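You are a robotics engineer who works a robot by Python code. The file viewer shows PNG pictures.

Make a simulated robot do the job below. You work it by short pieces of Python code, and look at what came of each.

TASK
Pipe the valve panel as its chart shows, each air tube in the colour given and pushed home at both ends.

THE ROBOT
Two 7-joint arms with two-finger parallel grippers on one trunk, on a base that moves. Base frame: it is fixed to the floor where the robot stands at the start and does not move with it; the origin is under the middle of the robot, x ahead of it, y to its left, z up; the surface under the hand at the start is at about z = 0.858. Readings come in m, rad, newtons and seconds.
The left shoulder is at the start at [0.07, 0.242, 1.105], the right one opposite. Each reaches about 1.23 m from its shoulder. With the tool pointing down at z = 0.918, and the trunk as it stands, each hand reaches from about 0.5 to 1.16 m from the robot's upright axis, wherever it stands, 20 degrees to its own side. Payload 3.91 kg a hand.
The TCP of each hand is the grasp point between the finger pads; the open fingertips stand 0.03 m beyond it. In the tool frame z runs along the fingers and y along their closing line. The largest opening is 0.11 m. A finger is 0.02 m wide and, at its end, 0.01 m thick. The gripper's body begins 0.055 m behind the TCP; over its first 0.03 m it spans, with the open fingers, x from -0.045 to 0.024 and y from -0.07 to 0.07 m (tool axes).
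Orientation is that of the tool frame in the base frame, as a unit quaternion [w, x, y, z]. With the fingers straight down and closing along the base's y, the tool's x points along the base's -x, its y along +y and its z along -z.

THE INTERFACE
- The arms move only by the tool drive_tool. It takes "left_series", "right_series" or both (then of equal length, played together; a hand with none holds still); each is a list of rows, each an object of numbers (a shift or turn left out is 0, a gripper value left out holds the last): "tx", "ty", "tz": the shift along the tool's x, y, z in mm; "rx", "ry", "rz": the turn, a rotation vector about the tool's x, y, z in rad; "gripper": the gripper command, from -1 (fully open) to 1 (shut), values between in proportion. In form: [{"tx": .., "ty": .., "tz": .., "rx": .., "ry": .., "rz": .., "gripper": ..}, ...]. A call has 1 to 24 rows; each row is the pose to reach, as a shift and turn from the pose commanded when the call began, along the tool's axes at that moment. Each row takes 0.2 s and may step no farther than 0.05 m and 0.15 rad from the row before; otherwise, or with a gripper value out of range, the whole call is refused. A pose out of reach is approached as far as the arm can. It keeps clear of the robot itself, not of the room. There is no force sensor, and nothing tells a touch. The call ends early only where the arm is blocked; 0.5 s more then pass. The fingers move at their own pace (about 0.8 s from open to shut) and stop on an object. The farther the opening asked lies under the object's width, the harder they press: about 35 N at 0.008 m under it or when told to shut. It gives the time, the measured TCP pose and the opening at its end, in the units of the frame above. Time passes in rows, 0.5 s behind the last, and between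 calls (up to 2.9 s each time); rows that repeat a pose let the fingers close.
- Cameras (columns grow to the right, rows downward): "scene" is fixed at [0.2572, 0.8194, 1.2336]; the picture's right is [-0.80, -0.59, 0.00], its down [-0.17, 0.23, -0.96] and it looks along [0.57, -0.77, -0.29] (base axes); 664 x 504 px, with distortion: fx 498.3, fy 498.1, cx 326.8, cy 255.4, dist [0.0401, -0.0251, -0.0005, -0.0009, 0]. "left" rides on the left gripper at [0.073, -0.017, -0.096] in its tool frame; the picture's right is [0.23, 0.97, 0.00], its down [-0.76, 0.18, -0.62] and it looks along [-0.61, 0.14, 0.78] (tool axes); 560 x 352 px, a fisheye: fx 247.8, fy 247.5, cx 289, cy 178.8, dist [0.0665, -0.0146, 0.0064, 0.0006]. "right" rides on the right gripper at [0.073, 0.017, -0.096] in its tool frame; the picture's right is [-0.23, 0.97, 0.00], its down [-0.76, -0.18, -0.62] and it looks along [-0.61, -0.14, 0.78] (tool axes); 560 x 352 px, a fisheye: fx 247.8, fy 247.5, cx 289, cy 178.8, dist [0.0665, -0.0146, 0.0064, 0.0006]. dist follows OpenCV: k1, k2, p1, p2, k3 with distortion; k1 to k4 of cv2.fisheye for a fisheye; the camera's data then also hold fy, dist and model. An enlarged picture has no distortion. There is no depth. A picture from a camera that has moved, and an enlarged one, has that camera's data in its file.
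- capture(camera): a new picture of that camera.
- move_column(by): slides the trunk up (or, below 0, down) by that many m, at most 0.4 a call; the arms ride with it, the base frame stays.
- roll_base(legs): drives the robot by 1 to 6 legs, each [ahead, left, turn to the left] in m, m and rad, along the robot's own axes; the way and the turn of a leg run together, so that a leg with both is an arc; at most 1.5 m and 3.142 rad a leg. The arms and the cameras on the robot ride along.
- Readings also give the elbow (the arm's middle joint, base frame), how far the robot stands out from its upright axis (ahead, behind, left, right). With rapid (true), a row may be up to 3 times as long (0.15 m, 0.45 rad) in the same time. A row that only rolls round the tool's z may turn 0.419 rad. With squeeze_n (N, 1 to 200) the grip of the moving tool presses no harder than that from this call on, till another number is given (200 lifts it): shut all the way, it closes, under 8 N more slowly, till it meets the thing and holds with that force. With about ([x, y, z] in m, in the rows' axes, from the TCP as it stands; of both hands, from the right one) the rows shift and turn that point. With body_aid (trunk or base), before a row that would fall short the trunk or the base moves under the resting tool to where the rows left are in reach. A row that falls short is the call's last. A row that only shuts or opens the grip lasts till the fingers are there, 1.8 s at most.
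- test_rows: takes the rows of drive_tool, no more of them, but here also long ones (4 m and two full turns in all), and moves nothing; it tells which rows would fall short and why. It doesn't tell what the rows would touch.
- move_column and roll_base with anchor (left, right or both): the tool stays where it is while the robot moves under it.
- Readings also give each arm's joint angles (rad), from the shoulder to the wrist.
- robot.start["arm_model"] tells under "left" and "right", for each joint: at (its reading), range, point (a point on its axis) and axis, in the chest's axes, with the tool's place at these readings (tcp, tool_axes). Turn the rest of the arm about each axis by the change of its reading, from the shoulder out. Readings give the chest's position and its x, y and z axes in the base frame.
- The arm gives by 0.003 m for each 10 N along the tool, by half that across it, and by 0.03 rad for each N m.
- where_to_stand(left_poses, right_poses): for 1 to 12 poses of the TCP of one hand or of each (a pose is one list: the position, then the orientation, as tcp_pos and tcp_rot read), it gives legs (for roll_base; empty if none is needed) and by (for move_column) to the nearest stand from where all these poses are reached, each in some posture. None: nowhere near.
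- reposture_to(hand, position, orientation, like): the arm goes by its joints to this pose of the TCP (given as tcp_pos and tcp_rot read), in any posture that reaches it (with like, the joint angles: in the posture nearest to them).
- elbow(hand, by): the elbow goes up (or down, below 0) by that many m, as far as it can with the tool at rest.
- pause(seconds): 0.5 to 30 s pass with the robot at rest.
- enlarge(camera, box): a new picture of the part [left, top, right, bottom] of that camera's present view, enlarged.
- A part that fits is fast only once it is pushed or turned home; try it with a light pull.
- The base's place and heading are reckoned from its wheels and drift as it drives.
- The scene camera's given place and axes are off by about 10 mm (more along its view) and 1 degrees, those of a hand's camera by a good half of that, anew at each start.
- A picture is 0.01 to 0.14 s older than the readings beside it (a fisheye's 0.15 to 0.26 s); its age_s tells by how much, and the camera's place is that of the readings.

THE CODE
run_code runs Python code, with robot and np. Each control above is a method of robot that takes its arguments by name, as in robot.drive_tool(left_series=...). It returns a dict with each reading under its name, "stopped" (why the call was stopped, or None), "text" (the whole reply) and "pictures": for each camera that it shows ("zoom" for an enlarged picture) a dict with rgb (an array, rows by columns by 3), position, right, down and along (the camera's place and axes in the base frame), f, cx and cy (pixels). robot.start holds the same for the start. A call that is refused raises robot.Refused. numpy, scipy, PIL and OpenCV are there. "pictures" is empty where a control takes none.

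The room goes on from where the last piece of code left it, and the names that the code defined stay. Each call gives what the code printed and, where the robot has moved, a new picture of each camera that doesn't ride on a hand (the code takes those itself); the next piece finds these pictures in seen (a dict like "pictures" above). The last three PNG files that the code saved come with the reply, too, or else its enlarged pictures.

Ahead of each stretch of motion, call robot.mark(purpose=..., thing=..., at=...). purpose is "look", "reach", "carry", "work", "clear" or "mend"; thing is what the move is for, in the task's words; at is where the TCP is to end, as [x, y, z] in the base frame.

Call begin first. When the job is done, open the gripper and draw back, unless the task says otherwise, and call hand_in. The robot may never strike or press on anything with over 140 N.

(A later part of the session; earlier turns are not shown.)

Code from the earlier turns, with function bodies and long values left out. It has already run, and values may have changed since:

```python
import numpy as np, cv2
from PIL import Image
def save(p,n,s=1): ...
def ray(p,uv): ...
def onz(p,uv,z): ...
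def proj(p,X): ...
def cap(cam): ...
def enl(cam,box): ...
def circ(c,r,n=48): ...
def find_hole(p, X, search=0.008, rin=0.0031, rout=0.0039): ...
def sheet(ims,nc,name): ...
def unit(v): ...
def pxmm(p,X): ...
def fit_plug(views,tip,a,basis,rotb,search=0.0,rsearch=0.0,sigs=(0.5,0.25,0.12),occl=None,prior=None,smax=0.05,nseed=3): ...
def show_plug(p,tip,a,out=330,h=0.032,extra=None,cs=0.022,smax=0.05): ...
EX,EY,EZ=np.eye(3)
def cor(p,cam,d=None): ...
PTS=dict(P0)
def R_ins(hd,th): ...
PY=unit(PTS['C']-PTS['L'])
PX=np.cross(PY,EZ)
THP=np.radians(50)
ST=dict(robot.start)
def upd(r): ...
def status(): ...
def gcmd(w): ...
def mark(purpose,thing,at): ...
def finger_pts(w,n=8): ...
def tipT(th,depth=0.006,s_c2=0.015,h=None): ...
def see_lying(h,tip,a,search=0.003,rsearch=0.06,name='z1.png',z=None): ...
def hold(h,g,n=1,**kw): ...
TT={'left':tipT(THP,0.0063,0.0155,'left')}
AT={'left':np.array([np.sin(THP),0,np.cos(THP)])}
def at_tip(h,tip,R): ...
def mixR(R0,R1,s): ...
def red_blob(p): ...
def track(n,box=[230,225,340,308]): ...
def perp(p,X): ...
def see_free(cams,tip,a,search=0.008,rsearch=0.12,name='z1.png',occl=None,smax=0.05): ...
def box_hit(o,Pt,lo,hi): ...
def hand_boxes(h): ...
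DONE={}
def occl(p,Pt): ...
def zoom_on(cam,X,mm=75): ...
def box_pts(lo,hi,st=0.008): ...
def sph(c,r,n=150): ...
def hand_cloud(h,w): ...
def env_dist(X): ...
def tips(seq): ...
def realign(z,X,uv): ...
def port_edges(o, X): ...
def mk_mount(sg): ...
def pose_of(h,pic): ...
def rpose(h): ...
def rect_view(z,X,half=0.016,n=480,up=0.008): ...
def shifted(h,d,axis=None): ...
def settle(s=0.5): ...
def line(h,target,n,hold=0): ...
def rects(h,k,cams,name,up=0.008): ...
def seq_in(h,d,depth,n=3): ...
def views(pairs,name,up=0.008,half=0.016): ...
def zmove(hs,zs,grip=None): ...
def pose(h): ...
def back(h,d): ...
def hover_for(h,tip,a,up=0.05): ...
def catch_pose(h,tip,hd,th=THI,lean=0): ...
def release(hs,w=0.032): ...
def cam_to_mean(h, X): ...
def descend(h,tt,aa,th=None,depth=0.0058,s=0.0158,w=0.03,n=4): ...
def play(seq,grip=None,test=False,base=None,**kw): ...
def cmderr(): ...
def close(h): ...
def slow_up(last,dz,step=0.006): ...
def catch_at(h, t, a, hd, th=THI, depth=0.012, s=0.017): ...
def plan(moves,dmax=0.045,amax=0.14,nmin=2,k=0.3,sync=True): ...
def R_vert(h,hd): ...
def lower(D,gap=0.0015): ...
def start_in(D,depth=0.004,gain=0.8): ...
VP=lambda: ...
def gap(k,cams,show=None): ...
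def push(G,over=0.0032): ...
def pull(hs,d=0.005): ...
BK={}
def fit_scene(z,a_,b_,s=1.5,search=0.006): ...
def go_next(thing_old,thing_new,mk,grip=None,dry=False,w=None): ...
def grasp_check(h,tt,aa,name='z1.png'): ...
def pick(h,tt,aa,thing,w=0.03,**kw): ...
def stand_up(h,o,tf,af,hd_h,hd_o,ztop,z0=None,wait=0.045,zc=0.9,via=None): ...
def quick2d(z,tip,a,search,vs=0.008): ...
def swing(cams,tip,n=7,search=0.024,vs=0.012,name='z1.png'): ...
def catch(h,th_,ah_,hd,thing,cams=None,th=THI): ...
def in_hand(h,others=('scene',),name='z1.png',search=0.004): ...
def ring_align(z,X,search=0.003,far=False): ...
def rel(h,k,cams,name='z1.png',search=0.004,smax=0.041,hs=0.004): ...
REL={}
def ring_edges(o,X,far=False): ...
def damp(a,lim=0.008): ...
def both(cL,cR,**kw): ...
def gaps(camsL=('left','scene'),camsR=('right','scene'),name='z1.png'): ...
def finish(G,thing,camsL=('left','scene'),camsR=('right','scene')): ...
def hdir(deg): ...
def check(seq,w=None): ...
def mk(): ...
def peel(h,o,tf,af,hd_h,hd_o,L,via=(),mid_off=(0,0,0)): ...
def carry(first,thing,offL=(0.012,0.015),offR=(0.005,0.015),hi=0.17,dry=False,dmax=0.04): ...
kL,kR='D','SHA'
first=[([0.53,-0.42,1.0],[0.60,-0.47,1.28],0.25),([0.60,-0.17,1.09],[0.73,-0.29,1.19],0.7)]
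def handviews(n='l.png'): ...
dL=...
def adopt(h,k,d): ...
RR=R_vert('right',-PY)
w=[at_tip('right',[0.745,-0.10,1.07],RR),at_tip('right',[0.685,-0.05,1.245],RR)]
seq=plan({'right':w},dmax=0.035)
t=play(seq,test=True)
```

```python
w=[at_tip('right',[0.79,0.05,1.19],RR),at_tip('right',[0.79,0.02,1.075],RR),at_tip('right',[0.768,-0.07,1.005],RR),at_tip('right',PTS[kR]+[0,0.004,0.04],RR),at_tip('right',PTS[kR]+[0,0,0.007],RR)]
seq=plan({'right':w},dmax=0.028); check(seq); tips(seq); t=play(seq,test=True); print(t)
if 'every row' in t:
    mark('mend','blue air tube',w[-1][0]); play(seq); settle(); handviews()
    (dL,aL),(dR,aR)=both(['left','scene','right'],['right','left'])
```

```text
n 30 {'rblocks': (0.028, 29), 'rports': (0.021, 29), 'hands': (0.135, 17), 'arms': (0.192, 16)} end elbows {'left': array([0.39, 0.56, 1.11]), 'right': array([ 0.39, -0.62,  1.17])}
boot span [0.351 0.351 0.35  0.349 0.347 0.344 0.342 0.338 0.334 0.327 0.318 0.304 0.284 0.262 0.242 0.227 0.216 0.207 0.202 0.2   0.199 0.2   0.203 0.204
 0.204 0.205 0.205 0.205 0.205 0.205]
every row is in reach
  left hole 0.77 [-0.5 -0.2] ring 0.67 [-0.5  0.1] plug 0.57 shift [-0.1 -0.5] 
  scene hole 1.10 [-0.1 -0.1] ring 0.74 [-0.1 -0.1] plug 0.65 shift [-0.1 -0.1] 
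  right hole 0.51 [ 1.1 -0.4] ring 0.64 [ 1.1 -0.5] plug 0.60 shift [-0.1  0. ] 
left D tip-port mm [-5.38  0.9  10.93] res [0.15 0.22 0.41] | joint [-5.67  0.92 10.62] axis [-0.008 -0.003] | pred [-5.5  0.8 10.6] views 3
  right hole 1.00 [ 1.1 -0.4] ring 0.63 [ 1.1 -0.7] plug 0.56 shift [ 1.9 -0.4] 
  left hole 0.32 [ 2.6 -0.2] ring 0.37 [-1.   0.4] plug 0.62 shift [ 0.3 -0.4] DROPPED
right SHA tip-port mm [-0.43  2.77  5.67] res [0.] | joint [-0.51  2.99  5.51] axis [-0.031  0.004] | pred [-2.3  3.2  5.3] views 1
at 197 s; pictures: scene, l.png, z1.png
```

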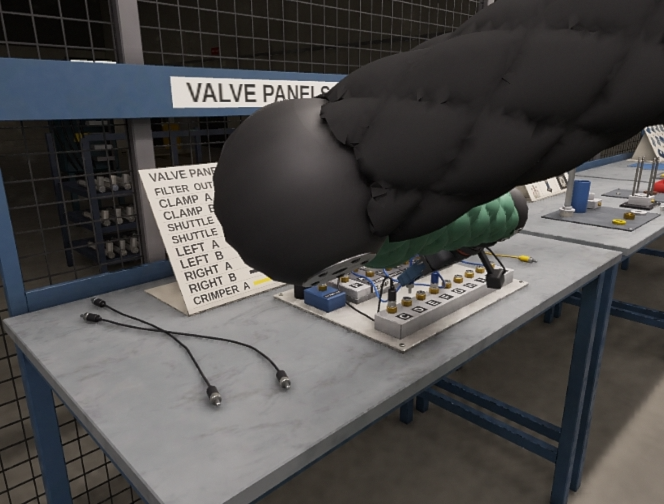

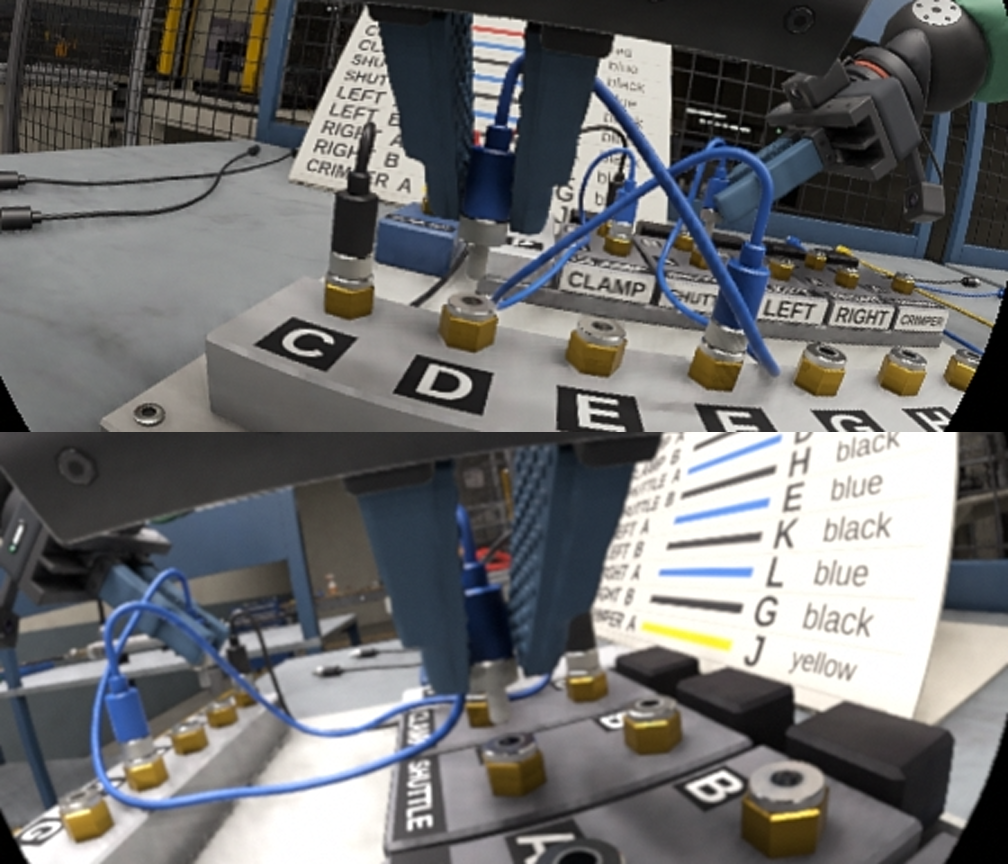

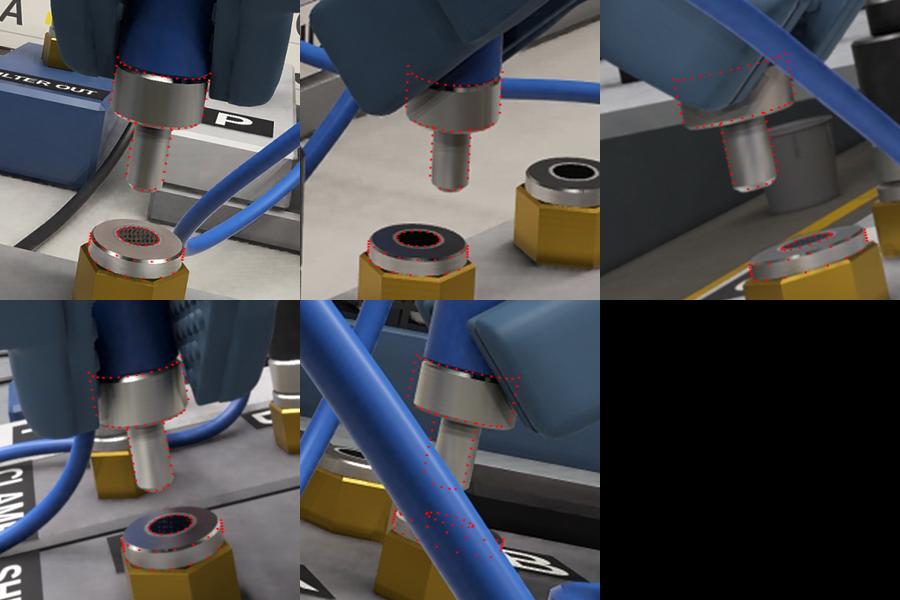

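```python
_rel=rel
def rel(h,k,cams,name='z1.png',search=0.004,smax=0.041,hs=0.004):
    p,R=pose(h); tip=p+R@TT[h]; a=R@AT[h]; X=PTS[k]; Z=[];ob=[];ALL=[]
    for c in cams:
        c,ref=c if isinstance(c,tuple) else (c,k)
        z=zoom_on(c,X+[0,0,0.02],75); hs_=hs if c!='scene' else 0.0006
        Xr=PTS[ref]; zz=z if ref==k else zoom_on(c,Xr,50)
        uv,sc=find_hole(zz,Xr,hs_); off=(uv-proj(zz,Xr)[0])/pxmm(zz,Xr)
        zr,s0,offr=ring_align(zz,Xr,hs_,ref not in DONE)
        use_hole=ref not in DONE and (sc>0.55 and np.linalg.norm(off-offr)<0.7 or sc>0.8)
        za=realign(zz,Xr,uv) if use_hole else (zr if c!='scene' else zz)
        z=dict(z); z.update({q:za[q] for q in('right','down','along')}); e1,e2,w=perp(z,tip)
        t,aa,s2=fit_plug([z],tip,a,[e1,e2],[],search=search,occl=occl,nseed=1,smax=0.021 if c!=h else smax,sigs=(0.3,0.15))
        good=(use_hole or s0>0.42) and s2>0.42
        print('  %s/%s hole %.2f %s ring %.2f %s plug %.2f shift %s %s'%(c,ref,sc,np.round(off,1),s0,np.round(offr,1),s2,np.round([(t-tip)@e1*1e3,(t-tip)@e2*1e3],1),'' if good else 'DROPPED'))
        ALL.append(z)
        if good: Z.append(z); ob.append((z,proj(z,t-0.008*aa)[0]))
    A=np.zeros((3,3));b=np.zeros(3)
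    for z,uv in ob:
        d=ray(z,uv)[0]; M=(np.eye(3)-np.outer(d,d))/(0.1 if z['cam']==h else 0.2)**2; A+=M; b+=M@z['position']
    A+=np.eye(3)/2.5**2; b+=(tip-0.008*a)/2.5**2
    t=np.linalg.solve(A,b)+0.008*a; res=[np.linalg.norm(np.cross(ray(z,uv)[0],t-0.008*a-z['position']))*1e3 for z,uv in ob]
    t2,aa,sc=fit_plug(Z,t,a,[EX,EY,EZ],[EX,EY],sigs=(0.2,0.1),occl=occl,smax=smax)
    print(h,k,'tip-port mm',np.round((t-X)*1e3,2),'res',np.round(res,2),'| joint',np.round((t2-X)*1e3,2),'axis',np.round(aa[:2],3),'| pred',np.round((tip-X)*1e3,1),'views',len(ob))
    ims=[]
    for z in ALL:
        im=show_plug(z,t,a,300,h=0.022,cs=0.006,smax=0.021,extra=np.vstack([circ(X,0.0035,16),ring_edges(z['position'],X)[0][::3]])); ims.append(im if z['cam']=='scene' else im[::-1,::-1])
    REL[h]=dict(ims=ims,n=len(ob),res=max(res))
    if name: sheet(ims,len(ims),name)
    return (t+t2)/2-X if len(ob)>1 else t-X,aa
dR,aR=rel('right',kR,['right',('left','LA')],'z2.png')
if REL['right']['n']==2:
    mark('carry','blue air tube',pose('right')[0]-dR)
    lower({'left':(dL,None),'right':(dR,None)},gap=0.002)
    (dL,aL),(dR,aR)=both(['left','scene'],['right',('left','LA'),'left'],hs=0.003,search=0.003)
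```

```text
right/SHA hole 1.00 [ 1.1 -0.4] ring 0.64 [ 1.1 -0.7] plug 0.56 shift [ 1.9 -0.4] 
  left/LA hole 0.68 [-1.2 -0. ] ring 0.72 [-1.3 -0.2] plug 0.62 shift [ 0.2 -0.8] 
right SHA tip-port mm [-0.69  2.01  5.88] res [0.04 0.14] | joint [-0.67  2.    5.79] axis [-0.009  0.01 ] | pred [-2.3  3.2  5.3] views 2
  left/D hole 0.64 [-1.4  0.7] ring 0.69 [-1.4  0.5] plug 0.46 shift [-0.7 -0.2] 
  scene/D hole 0.93 [-0.1 -0.1] ring 0.73 [-0.1 -0.1] plug 0.69 shift [-0.5 -0.1] 
left D tip-port mm [0.31 0.9  1.8 ] res [0.04 0.14] | joint [-0.02  1.12  1.67] axis [-0.02   0.024] | pred [0.1 0.2 1.6] views 2
  right/SHA hole 0.84 [-0.6 -0.6] ring 0.64 [-0.6 -0.8] plug 0.60 shift [ 0.3 -0.4] 
  left/LA hole 0.61 [-1.3  1.1] ring 0.74 [-1.4  0.8] plug 0.58 shift [ 1.7 -1. ] 
  left/SHA hole 0.29 [2.5 3.3] ring 0.37 [-1.3  1.1] plug 0.57 shift [ 1.5 -0.8] DROPPED
right SHA tip-port mm [-0.85 -0.88  1.69] res [0.02 0.06] | joint [-0.89 -0.84  1.6 ] axis [-0.012  0.01 ] | pred [-0.6  0.9  0.7] views 2
at 198 s; pictures: scene, z2.png, z1.png
```

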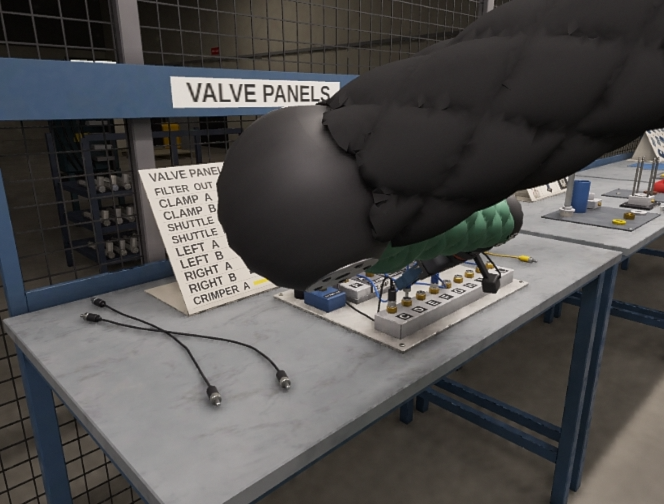

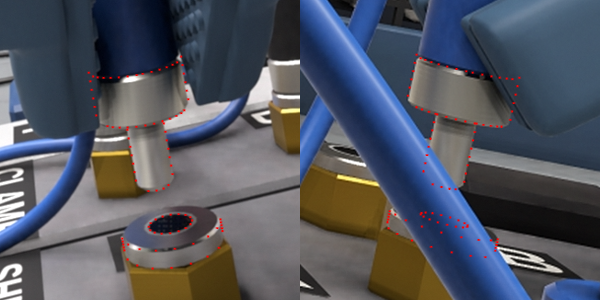

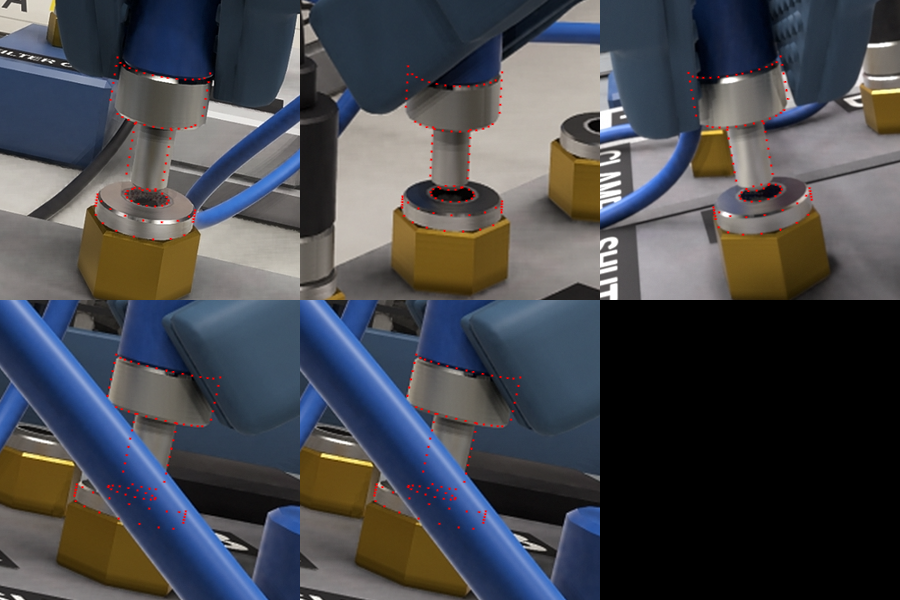

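```python
mark('work','blue air tube',pose('right')[0]-[0,0,0.0137])
start_in({'left':dL*[1,0.7,1],'right':dR}); G=gaps(camsR=('right',),name='z3.png'); print(G)
if max(G.values())<0.0102: G=finish(G,'blue air tube',camsL=('left',),camsR=('right',))
```

```text
D [('left', 8.5, 0.55, 0.65), ('scene', 8.4, 0.61, 0.71)]
SHA [('right', 9.3, 0.59, 0.61)]
{'left': 0.008450000000000004, 'right': 0.009300000000000006}
D [('left', 0.3, 0.69, 0.79)]
SHA [('right', -0.3, 0.74, 0.66)]
D [('left', -0.4, 0.67, 0.78)]
SHA [('right', -0.2, 0.72, 0.66)]
at 203 s; pictures: scene, z3.png, z1.png, z2.png
```

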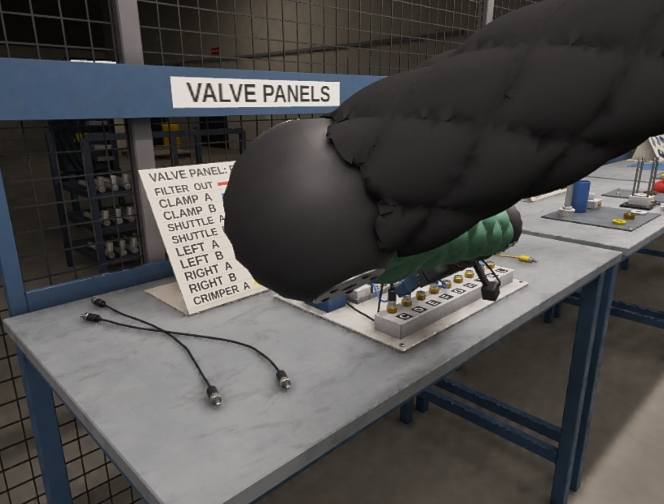

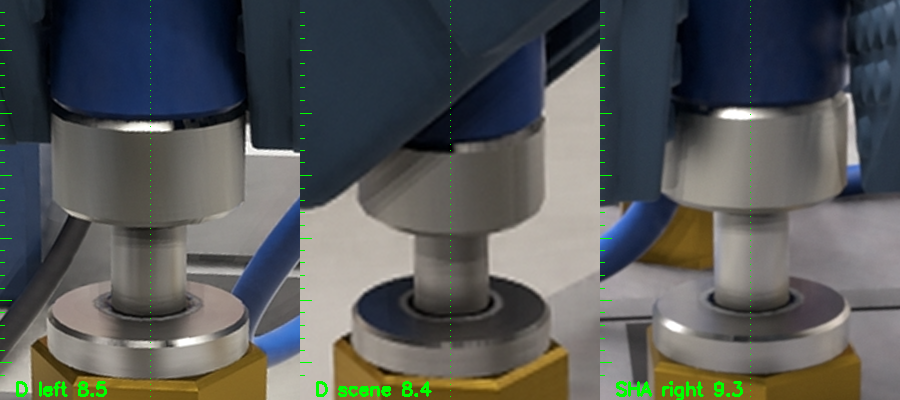

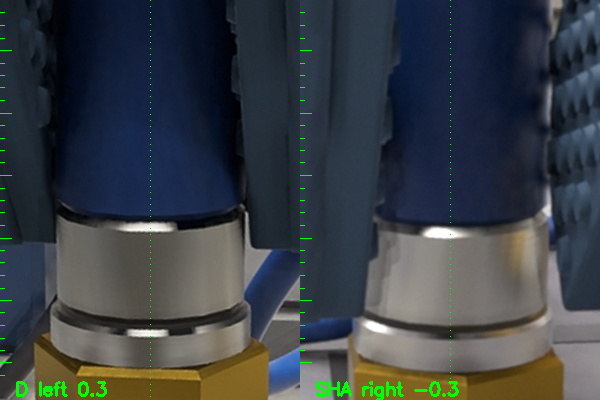

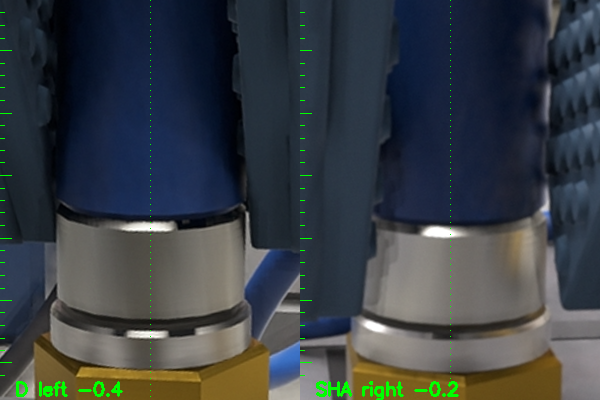

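```python
DONE.update(D='blue',SHA='blue')
z5=cor(enl('scene',[50,270,310,440]),'scene'); ims=[]
for k,(a_,b_) in {'k2n':((909,505),(872,440)),'k3n':((642,568),(608,497)),'k2f':((115,226),(193,239)),'k3f':((157,163),(208,186))}.items():
    tt,aa,sc,zz=fit_scene(z5,a_,b_); BK[k]=(tt,aa); print(k,tt,aa,round(sc,2)); ims.append(show_plug(zz,tt,aa,250,h=0.04))
sheet(ims,4,'z1.png')
def release(hs,w=0.027):
    return upd(robot.drive_tool(**{h+'_series':[dict(gripper=gcmd(w))] for h in hs}))
def go_next(thing_old,thing_new,mk,grip=None,dry=False):
    if not dry:
        b={h:pose(h)[0] for h in('left','right')}
        mark('clear',thing_old,back('right',0.07)[0]); release(['left','right'])
        print('spring',{h:np.round((pose(h)[0]-b[h])*1e3,1) for h in b},ST['left_gripper_width'],ST['right_gripper_width'])
        assert min(ST['left_gripper_width'],ST['right_gripper_width'])>0.023
    mv=mk(); seq=plan(mv); check(seq,{'left':0.027,'right':0.027}); t=play(seq,test=True); print(t)
    if dry or 'every row' not in t: return False
    mark('reach',thing_new[0],mv[thing_new[1]][-1][0]-[0,0,0.05]); play(seq,grip=grip); settle(); status(); return True
tt,aa=BK['k2n']; hv=hover_for('left',tt,aa)
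def mk():
    bL=back('left',0.08); bR=back('right',0.08); cw=catch_pose('right',[0.80,0.03,1.05],-PY)
    return {'left':[bL,(np.array([0.62,0.19,1.05]),mixR(bL[1],hv[1],0.45)),hv],'right':[bR,(np.array([0.775,-0.12,1.07]),cw[1]),cw]}
go_next('blue air tube',('black air tube','left'),mk,dry=True)
```

```text
k2n [0.6722 0.3463 0.8572] [-0.8389  0.5443  0.    ] 0.56
k3n [0.7215 0.4308 0.8572] [-0.8849  0.4658  0.    ] 0.53
k2f [1.1519 0.3809 0.8572] [0.9664 0.2569 0.    ] 0.55
k3f [1.2119 0.3254 0.8572] [ 0.9996 -0.0285  0.    ] 0.55
n 19 {'lblocks': (0.014, 0), 'lports': (0.003, 1), 'ljm': (0.187, 5), 'rblocks': (0.009, 0), 'rports': (0.004, 0), 'hands': (0.14, 0), 'arms': (0.155, 18)} end elbows {'left': array([0.5 , 0.57, 1.32]), 'right': array([ 0.5 , -0.54,  1.24])}
every row is in reach
at 203 s; pictures: scene, z1.png
```

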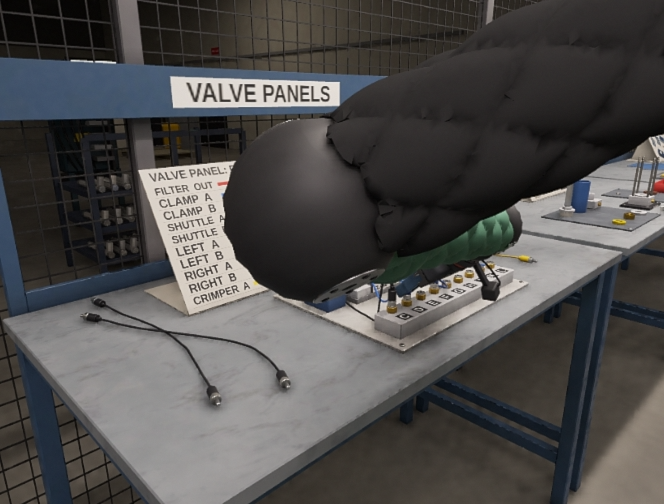

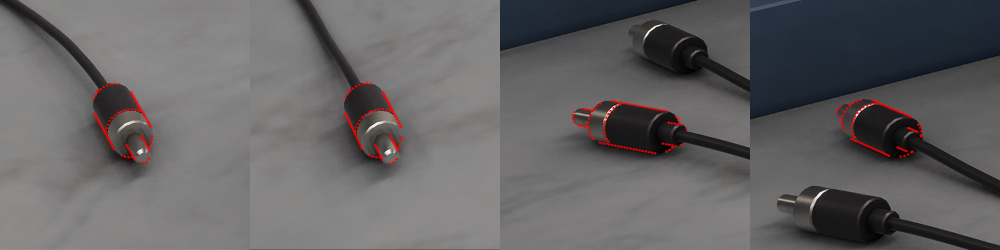

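```python
if go_next('blue air tube',('black air tube','left'),mk,grip={'right':{10:gcmd(0.06)},'left':{8:gcmd(0.032)}}):
    tt,aa=see_lying('left',tt,aa,search=0.004,rsearch=0.12)
    save(enl('scene',[310,235,470,356]),'z2.png'); save(cap('left'),'l.png',1.2)
```

```text
spring {'left': array([-0. ,  0.4,  2. ]), 'right': array([-0. , -0.5,  1.8])} 0.0266 0.0265
n 19 {'lblocks': (0.016, 0), 'lports': (0.004, 1), 'ljm': (0.188, 5), 'rblocks': (0.011, 0), 'rports': (0.004, 0), 'hands': (0.141, 0), 'arms': (0.155, 18)} end elbows {'left': array([0.5 , 0.56, 1.32]), 'right': array([ 0.5 , -0.54,  1.24])}
every row is in reach
left [0.7081 0.3253 0.9315] [-0.326  0.266  0.902  0.095] w 0.032 q [ 1.33  0.74 -1.83  1.55  1.57 -1.81  0.28] el [0.48 0.58 1.3 ]
right [0.7957 0.0152 1.0928] [ 0.291 -0.595  0.709  0.244] w 0.0597 q [ 1.37  0.66 -1.62  1.76  1.68 -0.69 -0.44] el [ 0.51 -0.55  1.32]
t 209.4 chest [0.0153, 0.0017, 1.4072]
plug [0.6702 0.3462 0.8572] [-0.8358  0.549   0.    ] score 0.50 free z [0.67   0.3465 0.855 ] 0.54
at 209 s; pictures: scene, z1.png, z2.png, l.png
```

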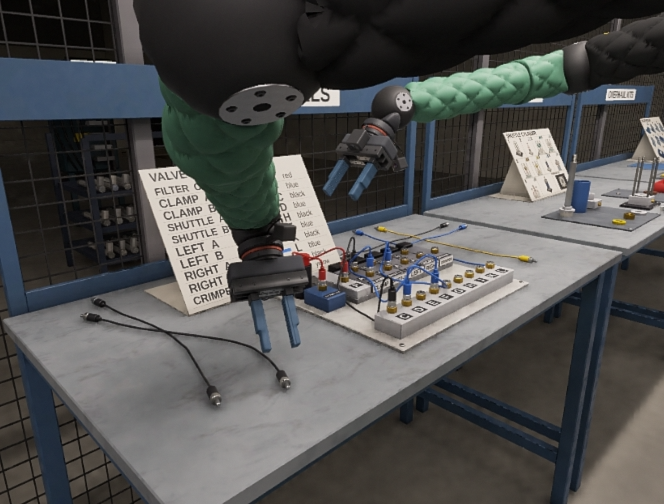

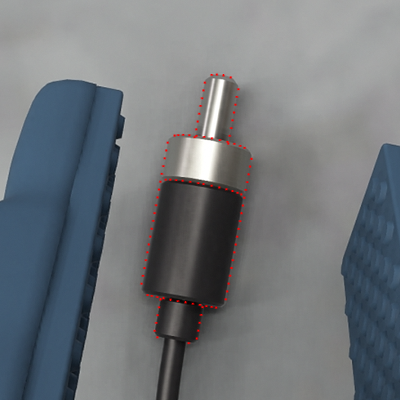

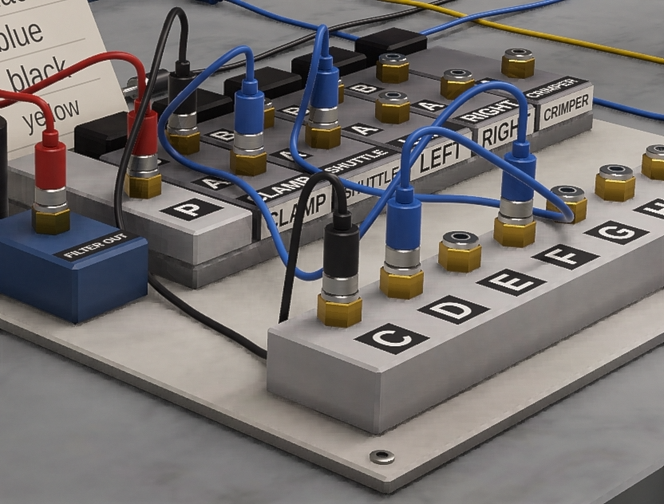

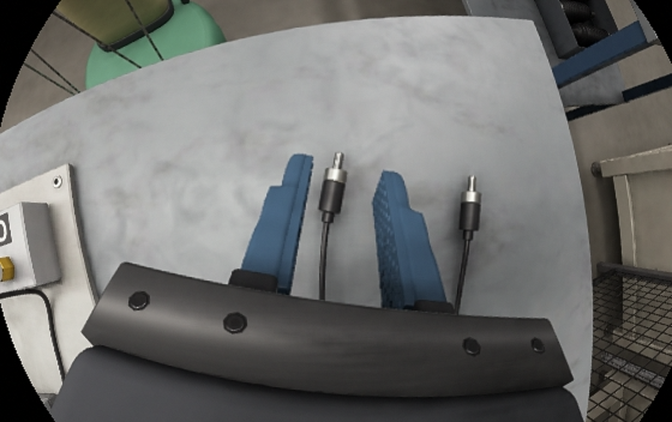

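```python
def pick(h,tt,aa,thing,w=0.03,**kw):
    seq,pg=descend(h,tt,aa,**kw); mark('reach',thing,pg); play(seq,grip={h:{0:gcmd(w)}} if abs(w-ST[h+'_gripper_width'])>0.0035 else None); settle()
    e,al=grasp_check(h,tt,aa)
    if e[2]<-0.0018 or al>0.0035 or al<-0.0015:
        print('correct',e); p,R=pose(h); e[2]=min(e[2],0); play({h:line(h,(p+e,R),2)}); settle(); e,al=grasp_check(h,tt,aa)
    if e[2]>-0.002 and -0.002<al<0.004:
        TT[h]=TT[h]+AT[h]*al; return close(h)
    return False
ok=pick('left',tt,aa,'black air tube',s=0.0165)
p,R=pose('left'); Rb=R_ins(-PX,THP)
w=[(p+[-0.005,-0.003,0.04],R),at_tip('left',[0.65,0.315,1.0],mixR(R,Rb,0.4)),at_tip('left',[0.675,0.29,1.172],Rb)]
seq=plan({'left':w},dmax=0.032); check(seq); t=play(seq,test=True); print(t)
if ok and 'every row' in t:
    mark('carry','black air tube',w[-1][0]); play(seq); status()
    z5=cor(enl('scene',[50,270,310,440]),'scene'); save(z5,'z2.png',1.5)
```

```text
plug minus wanted: along 1.3 side 0.8 up -0.8 score 0.49 c1 z 0.8509
width 0.0137
n 18 {'ltable': (0.002, 0), 'ljm': (0.109, 17), 'hands': (0.152, 3), 'arms': (0.148, 3)} end elbows {'left': array([0.26, 0.75, 1.37]), 'right': array([ 0.5 , -0.54,  1.25])}
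every row is in reach
left [0.6483 0.2991 1.2161] [ 0.421  0.079  0.903 -0.038] w 0.0137 q [ 1.38  1.31 -1.52  2.43  0.64 -1.07  1.18] el [0.24 0.76 1.38]
right [0.7957 0.0157 1.0928] [ 0.291 -0.595  0.709  0.244] w 0.0597 q [ 1.37  0.66 -1.62  1.75  1.69 -0.69 -0.45] el [ 0.51 -0.55  1.31]
t 216.0 chest [0.0126, 0.0028, 1.405]
at 216 s; pictures: scene, z1.png, z2.png
```

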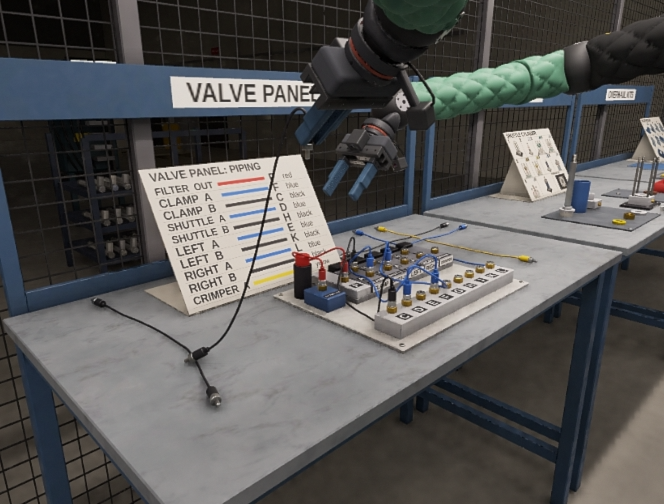

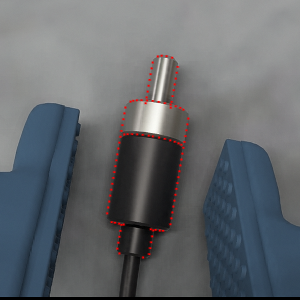

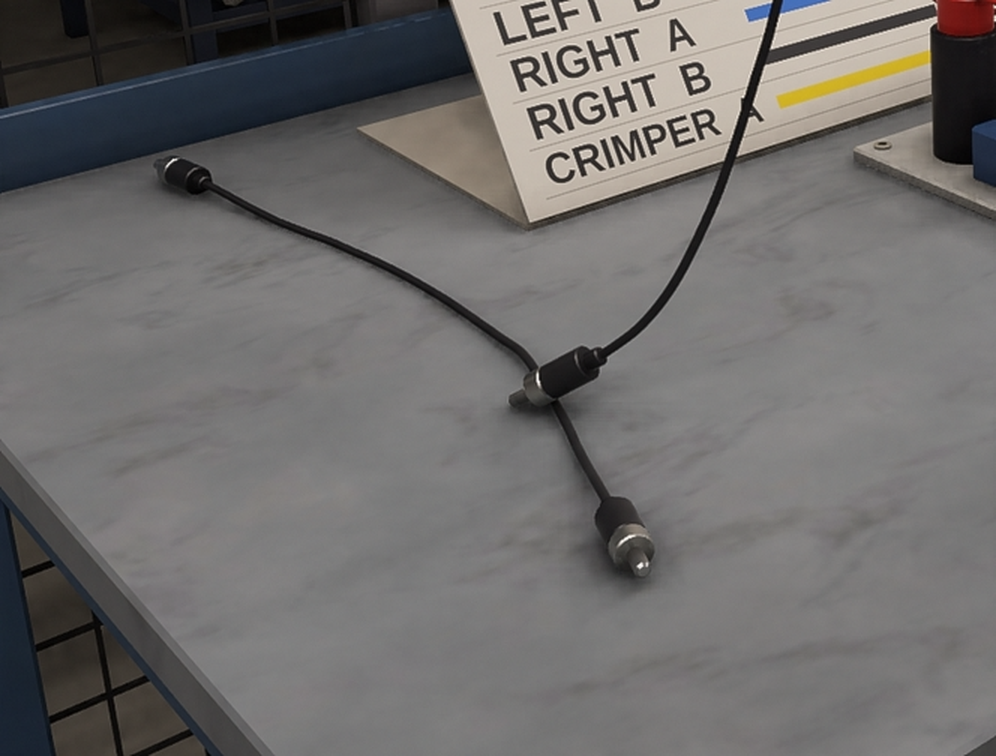

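```python
g=onz(z5,[(512/1.5,402/1.5)],0.852)[0]; g2_=onz(z5,[(603/1.5,355/1.5)],0.872)[0]; print(g,g2_)
tf,af=see_free(['scene','right'],g,unit(g-g2_),search=0.008,rsearch=0.24)
seq,hang=stand_up('left','right',tf,af,-PX,-PY,1.282,z0=1.185,via=[catch_pose('right',[0.825,0.22,1.01],-PY)]); check(seq); t=play(seq,test=True); print(t)
```

```text
[0.8606 0.3755 0.852 ] [0.831  0.3513 0.872 ]
view scores [np.float64(0.61), np.float64(0.51)] tri res mm [0.6 0.6]
plug [0.8565 0.3766 0.8513] [ 0.7704  0.4281 -0.4725] 0.55
n 30 {'ljm': (0.109, 0), 'hands': (0.131, 7), 'arms': (0.153, 10)} end elbows {'left': array([0.29, 0.74, 1.38]), 'right': array([ 0.55, -0.25,  1.15])}
every row is in reach
at 225 s; pictures: scene, z1.png
```

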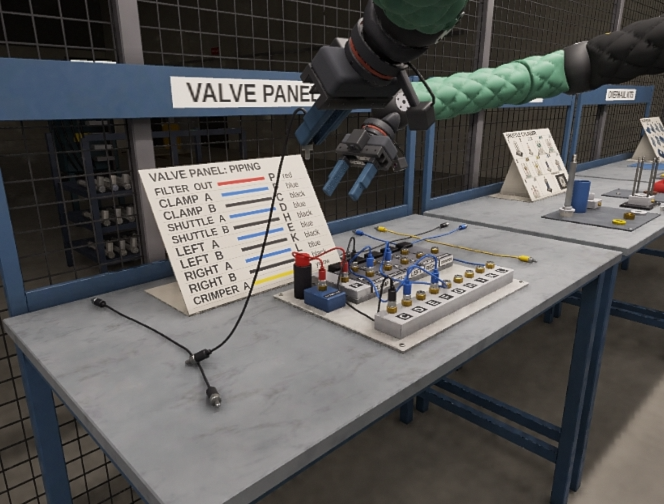

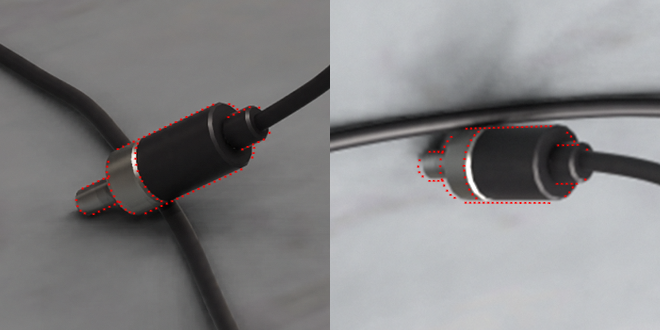

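```python
mark('carry','black air tube',seq['left'][-1][0]); play(seq); status()
th_,ah_=swing(['scene','right'],[hang[0],hang[1],0.9],n=6,name='z2.png')
```

```text
left [0.8027 0.3788 1.3246] [ 0.423  0.077  0.902 -0.034] w 0.0137 q [ 1.56  1.23 -1.46  2.07  1.   -1.    0.82] el [0.28 0.74 1.41]
right [0.8356 0.3086 0.9546] [ 0.293 -0.594  0.706  0.25 ] w 0.0597 q [ 1.24  0.1  -1.68  1.22  1.61 -0.57 -0.42] el [ 0.58 -0.26  1.23]
t 232.7 chest [0.0148, 0.0054, 1.4037]
scene lat [ -1.3 -18.9   3.7  -3.  -17.7 -17.8] vert [ 7.1 -0.8  9.2  6.7 -0.2 -0.2] sc [0.66 0.72 0.65 0.66 0.73 0.72]
right lat [ -7.4   8.9 -20.8  -5.5   2.9   2.9] vert [ 0.3 -2.9  2.4  0.1 -0.7 -0.7] sc [0.56 0.34 0.65 0.54 0.46 0.46]
mean tip [0.8446 0.3834 0.8987] [ 0.0882  0.0847 -0.9925] [1.3 1.3]
at 235 s; pictures: scene, z2.png
```

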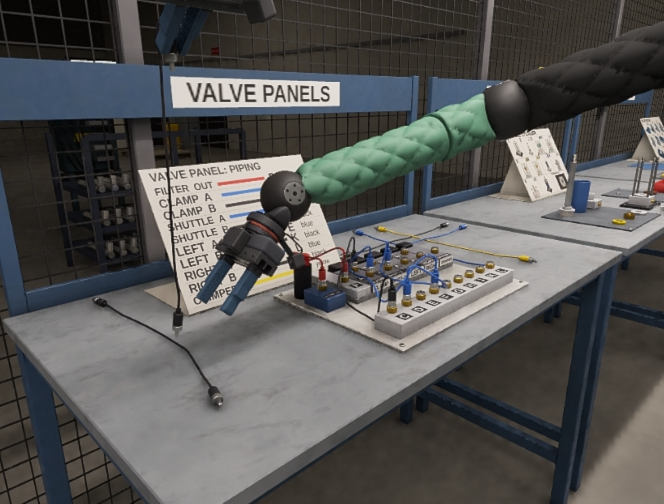

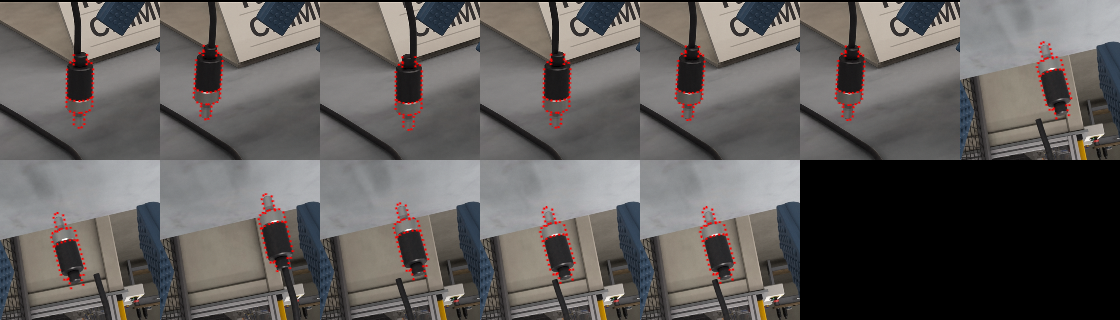

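```python
settle(4.0)
th_,ah_=swing(['scene','right'],th_,n=5,search=0.016,vs=0.008,name='z2.png')
```

```text
scene lat [4.5 2.9 8.8 4.7 3.5] vert [0.6 2.2 3.1 0.8 2.2] sc [0.67 0.67 0.65 0.67 0.66]
right lat [ 0.8 -3.3 -6.1  0.2 -3.2] vert [3.3 2.8 4.3 3.5 3. ] sc [0.72 0.7  0.71 0.72 0.71]
mean tip [0.8428 0.3804 0.8971] [ 0.0838  0.0775 -0.9935] [0.1 0.1]
at 241 s; pictures: scene, z2.png
```

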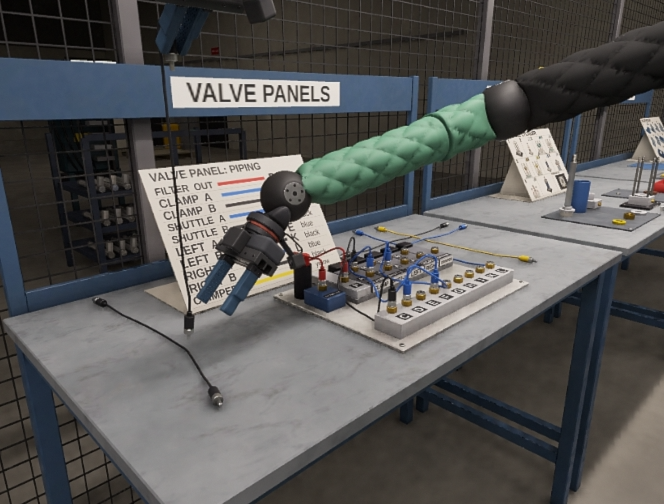

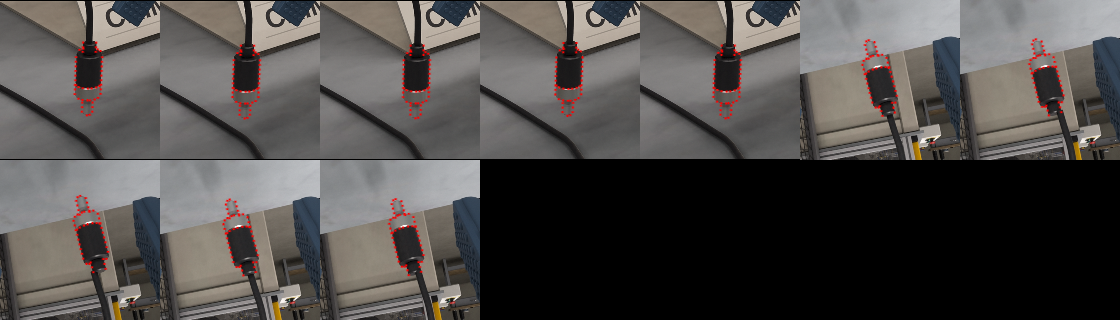

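```python
ok=catch('right',th_,ah_,-PY,'black air tube')
if ok:
    in_hand('right',['scene'],'z1.png'); in_hand('left',['scene'],'z2.png')
    kL,kR='H','SHB'
    first=[([0.74,0.33,1.28],[0.84,0.30,1.0],1),([0.66,0.10,1.18],[0.84,0.10,1.12],1)]
    carry(first,'black air tube',offL=(0.008,0.008),offR=(0.004,0.008),dry=True)
```

```text
n 5 {'hands': (0.22, 2), 'arms': (0.216, 2)} end elbows {'left': array([0.29, 0.74, 1.4 ]), 'right': array([ 0.56, -0.2 ,  1.17])}
view scores [np.float64(0.5), np.float64(0.47)] tri res mm [0.2 0.2]
plug [0.844  0.3821 0.8972] [ 0.0846  0.0815 -0.9931] 0.59
off: toward hand -2.2 side 0.1 up -0.1
width 0.0137
   scene shift [-0.6 -0.5] turn 0.0 0.52
right [19.08  0.4  43.46] was [19.5 -0.2 43.1] ang 44.7 1.0 0.46
   scene shift [-2.3  2.1] turn -0.1 0.54
left [17.84 -1.53 49.39] was [18.3 -1.8 46.3] ang 50.3 0.1 0.61
n 36 {'lblocks': (0.035, 35), 'lports': (0.025, 35), 'ljm': (0.085, 15), 'rblocks': (0.03, 35), 'rports': (0.019, 35), 'hands': (0.088, 14), 'arms': (0.137, 13)} end elbows {'left': array([0.51, 0.4 , 1.12]), 'right': array([ 0.41, -0.59,  1.16])}
boot span [0.385 0.383 0.379 0.372 0.362 0.349 0.334 0.318 0.303 0.289 0.271 0.25  0.229 0.212 0.199 0.192 0.19  0.191 0.192 0.193 0.193 0.194 0.195 0.196
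 0.199 0.201 0.2   0.2   0.2   0.201 0.201 0.202 0.202 0.202 0.202 0.202]
every row is in reach
at 245 s; pictures: scene, z3.png, z1.png, z2.png
```

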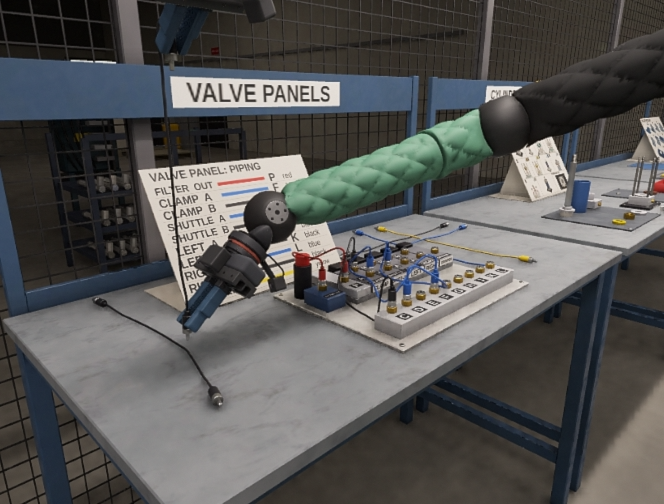

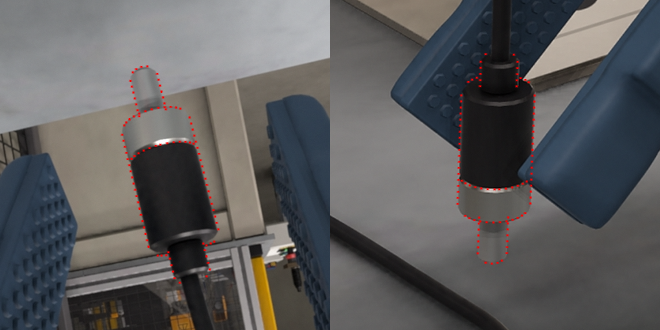

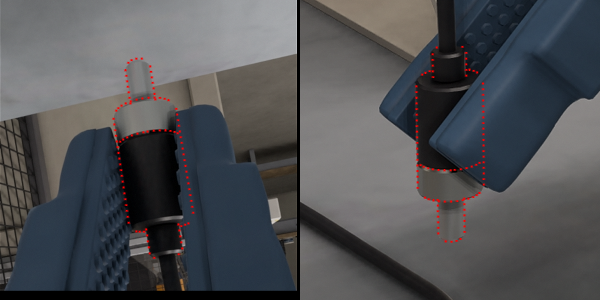

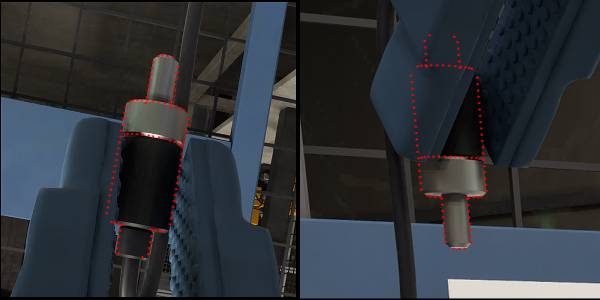

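```python
TT['left']=np.array([0.0181,-0.0016,0.048])
if carry(first,'black air tube',offL=(0.008,0.008),offR=(0.004,0.008),dmax=0.045):
    handviews()
    (dL,aL),(dR,aR)=both(['left','scene','right'],['right','scene','left'],search=0.005)
```

```text
n 32 {'lblocks': (0.035, 31), 'lports': (0.025, 31), 'ljm': (0.088, 13), 'rblocks': (0.03, 31), 'rports': (0.019, 31), 'hands': (0.086, 12), 'arms': (0.137, 11)} end elbows {'left': array([0.51, 0.4 , 1.12]), 'right': array([ 0.41, -0.59,  1.17])}
boot span [0.385 0.383 0.378 0.368 0.355 0.338 0.32  0.304 0.287 0.265 0.242 0.22  0.203 0.193 0.19  0.191 0.192 0.193 0.194 0.194 0.196 0.199 0.201 0.2
 0.2   0.201 0.201 0.202 0.202 0.202 0.202 0.202]
every row is in reach
left [ 0.5898 -0.1183  0.9542] [ 0.424  0.077  0.902 -0.04 ] w 0.0137 q [ 1.12  0.35 -1.84  2.08  0.11 -1.55  1.74] el [0.54 0.39 1.17]
right [ 0.8082 -0.1319  0.9531] [ 0.294 -0.596  0.707  0.243] w 0.0137 q [ 1.15  0.8  -1.56  1.63  1.84 -0.67 -0.88] el [ 0.44 -0.6   1.24]
t 254.1 chest [0.0137, -0.0031, 1.403]
  left/H hole 0.85 [-2.  -0.1] ring 0.63 [-1.7 -0.4] plug 0.52 shift [-2.3  0.1] 
  scene/H hole 0.79 [-0.  0.] ring 0.75 [-0.1 -0.1] plug 0.70 shift [-0.5  0.9] 
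  right/H hole 0.28 [-11.5  -9.4] ring 0.00 [-4. -4.] plug 0.00 shift [-5. -5.] DROPPED
left H tip-port mm [ 0.79 -0.37  8.21] res [0.03 0.13] | joint [ 0.74 -0.44  8.15] axis [-0.    -0.011] | pred [ 1.1 -2.7  8.3] views 2
  right/SHB hole 1.15 [-0.4 -0.8] ring 0.67 [-0.4 -1. ] plug 0.53 shift [ 0.1 -0.7] 
  scene/SHB hole 0.23 [-0.4  0. ] ring 0.53 [-0.1  0.2] plug 0.50 shift [-1.1 -1.2] 
code12:109: RuntimeWarning: Mean of empty slice.
  sc+=edge_val(G,UV,t[None]).mean(1)
numpy/_core/_methods.py:136: RuntimeWarning: invalid value encountered in divide
  ret = um.true_divide(
  left/SHB hole 0.33 [ 0.1 -0.2] ring 0.63 [3.6 2.6] plug 0.00 shift [-5. -5.] DROPPED
right SHB tip-port mm [-2.78  2.08  7.6 ] res [0.18 0.74] | joint [-2.68  2.78  8.07] axis [-0.02   0.029] | pred [-3.2  1.5  6.9] views 2
at 254 s; pictures: scene, l.png, z1.png
```

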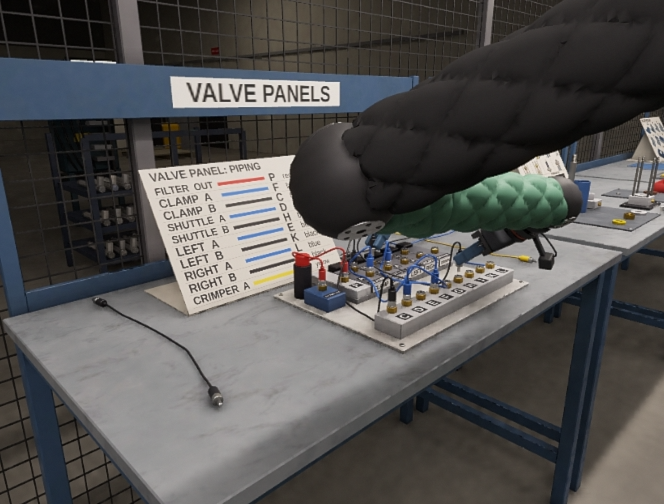

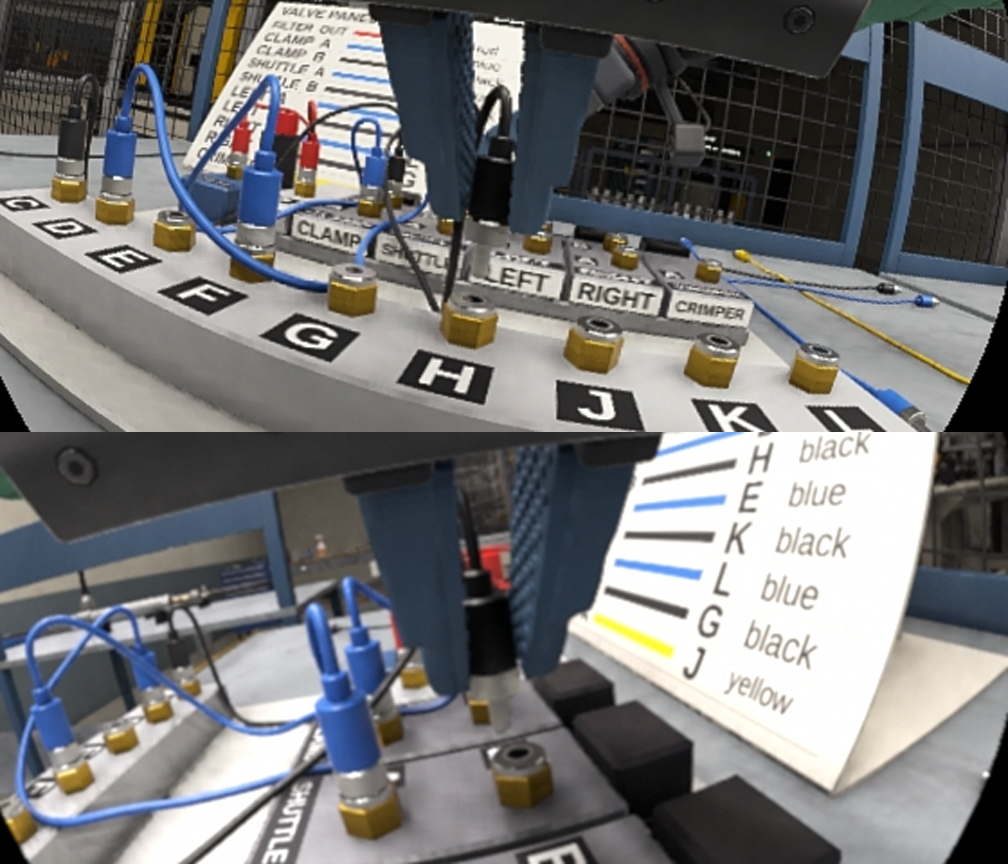

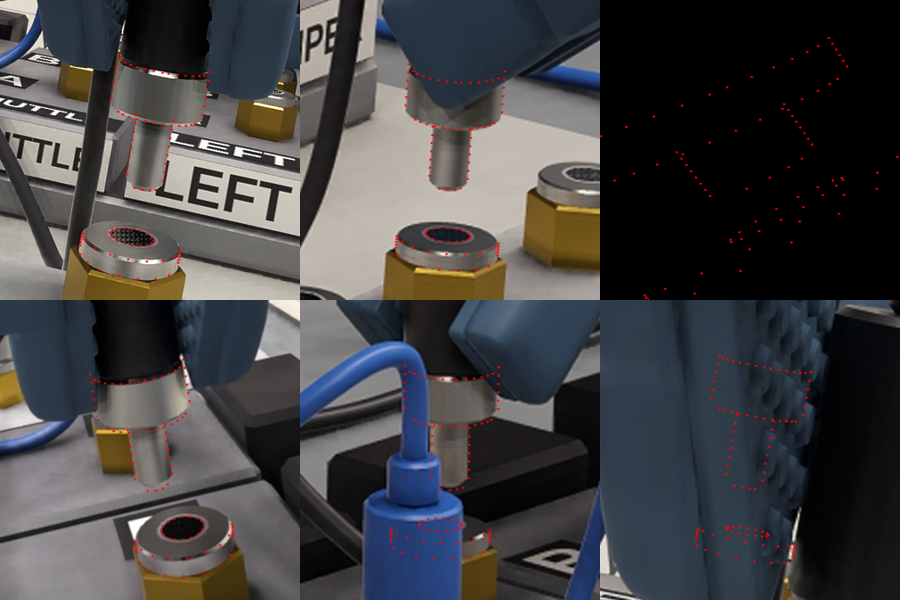

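```python
def rects(k,cams,name='z1.png',up=0.008,ring=False):
    ims=[];X=PTS[k]
    for c in cams:
        z=zoom_on(c,X+[0,0,0.012],55)
        if c!='scene':
            if ring: z=ring_align(z,X,0.003,True)[0]
            else: uv,sc=find_hole(z,X,0.003); z=realign(z,X,uv)
        im,el,az=rect_view(z,X,n=640,up=up); print(c,'el %.1f az %.1f'%(el,az),'20 px per mm, centre col 240, port row',320+up*2e4); ims.append(im)
    sheet(ims,len(ims),name)
rects('SHB',['right','scene'])
```

```text
right el 29.6 az 71.6 20 px per mm, centre col 240, port row 480.0
scene el 17.6 az -59.3 20 px per mm, centre col 240, port row 480.0
at 254 s; pictures: z1.png
```

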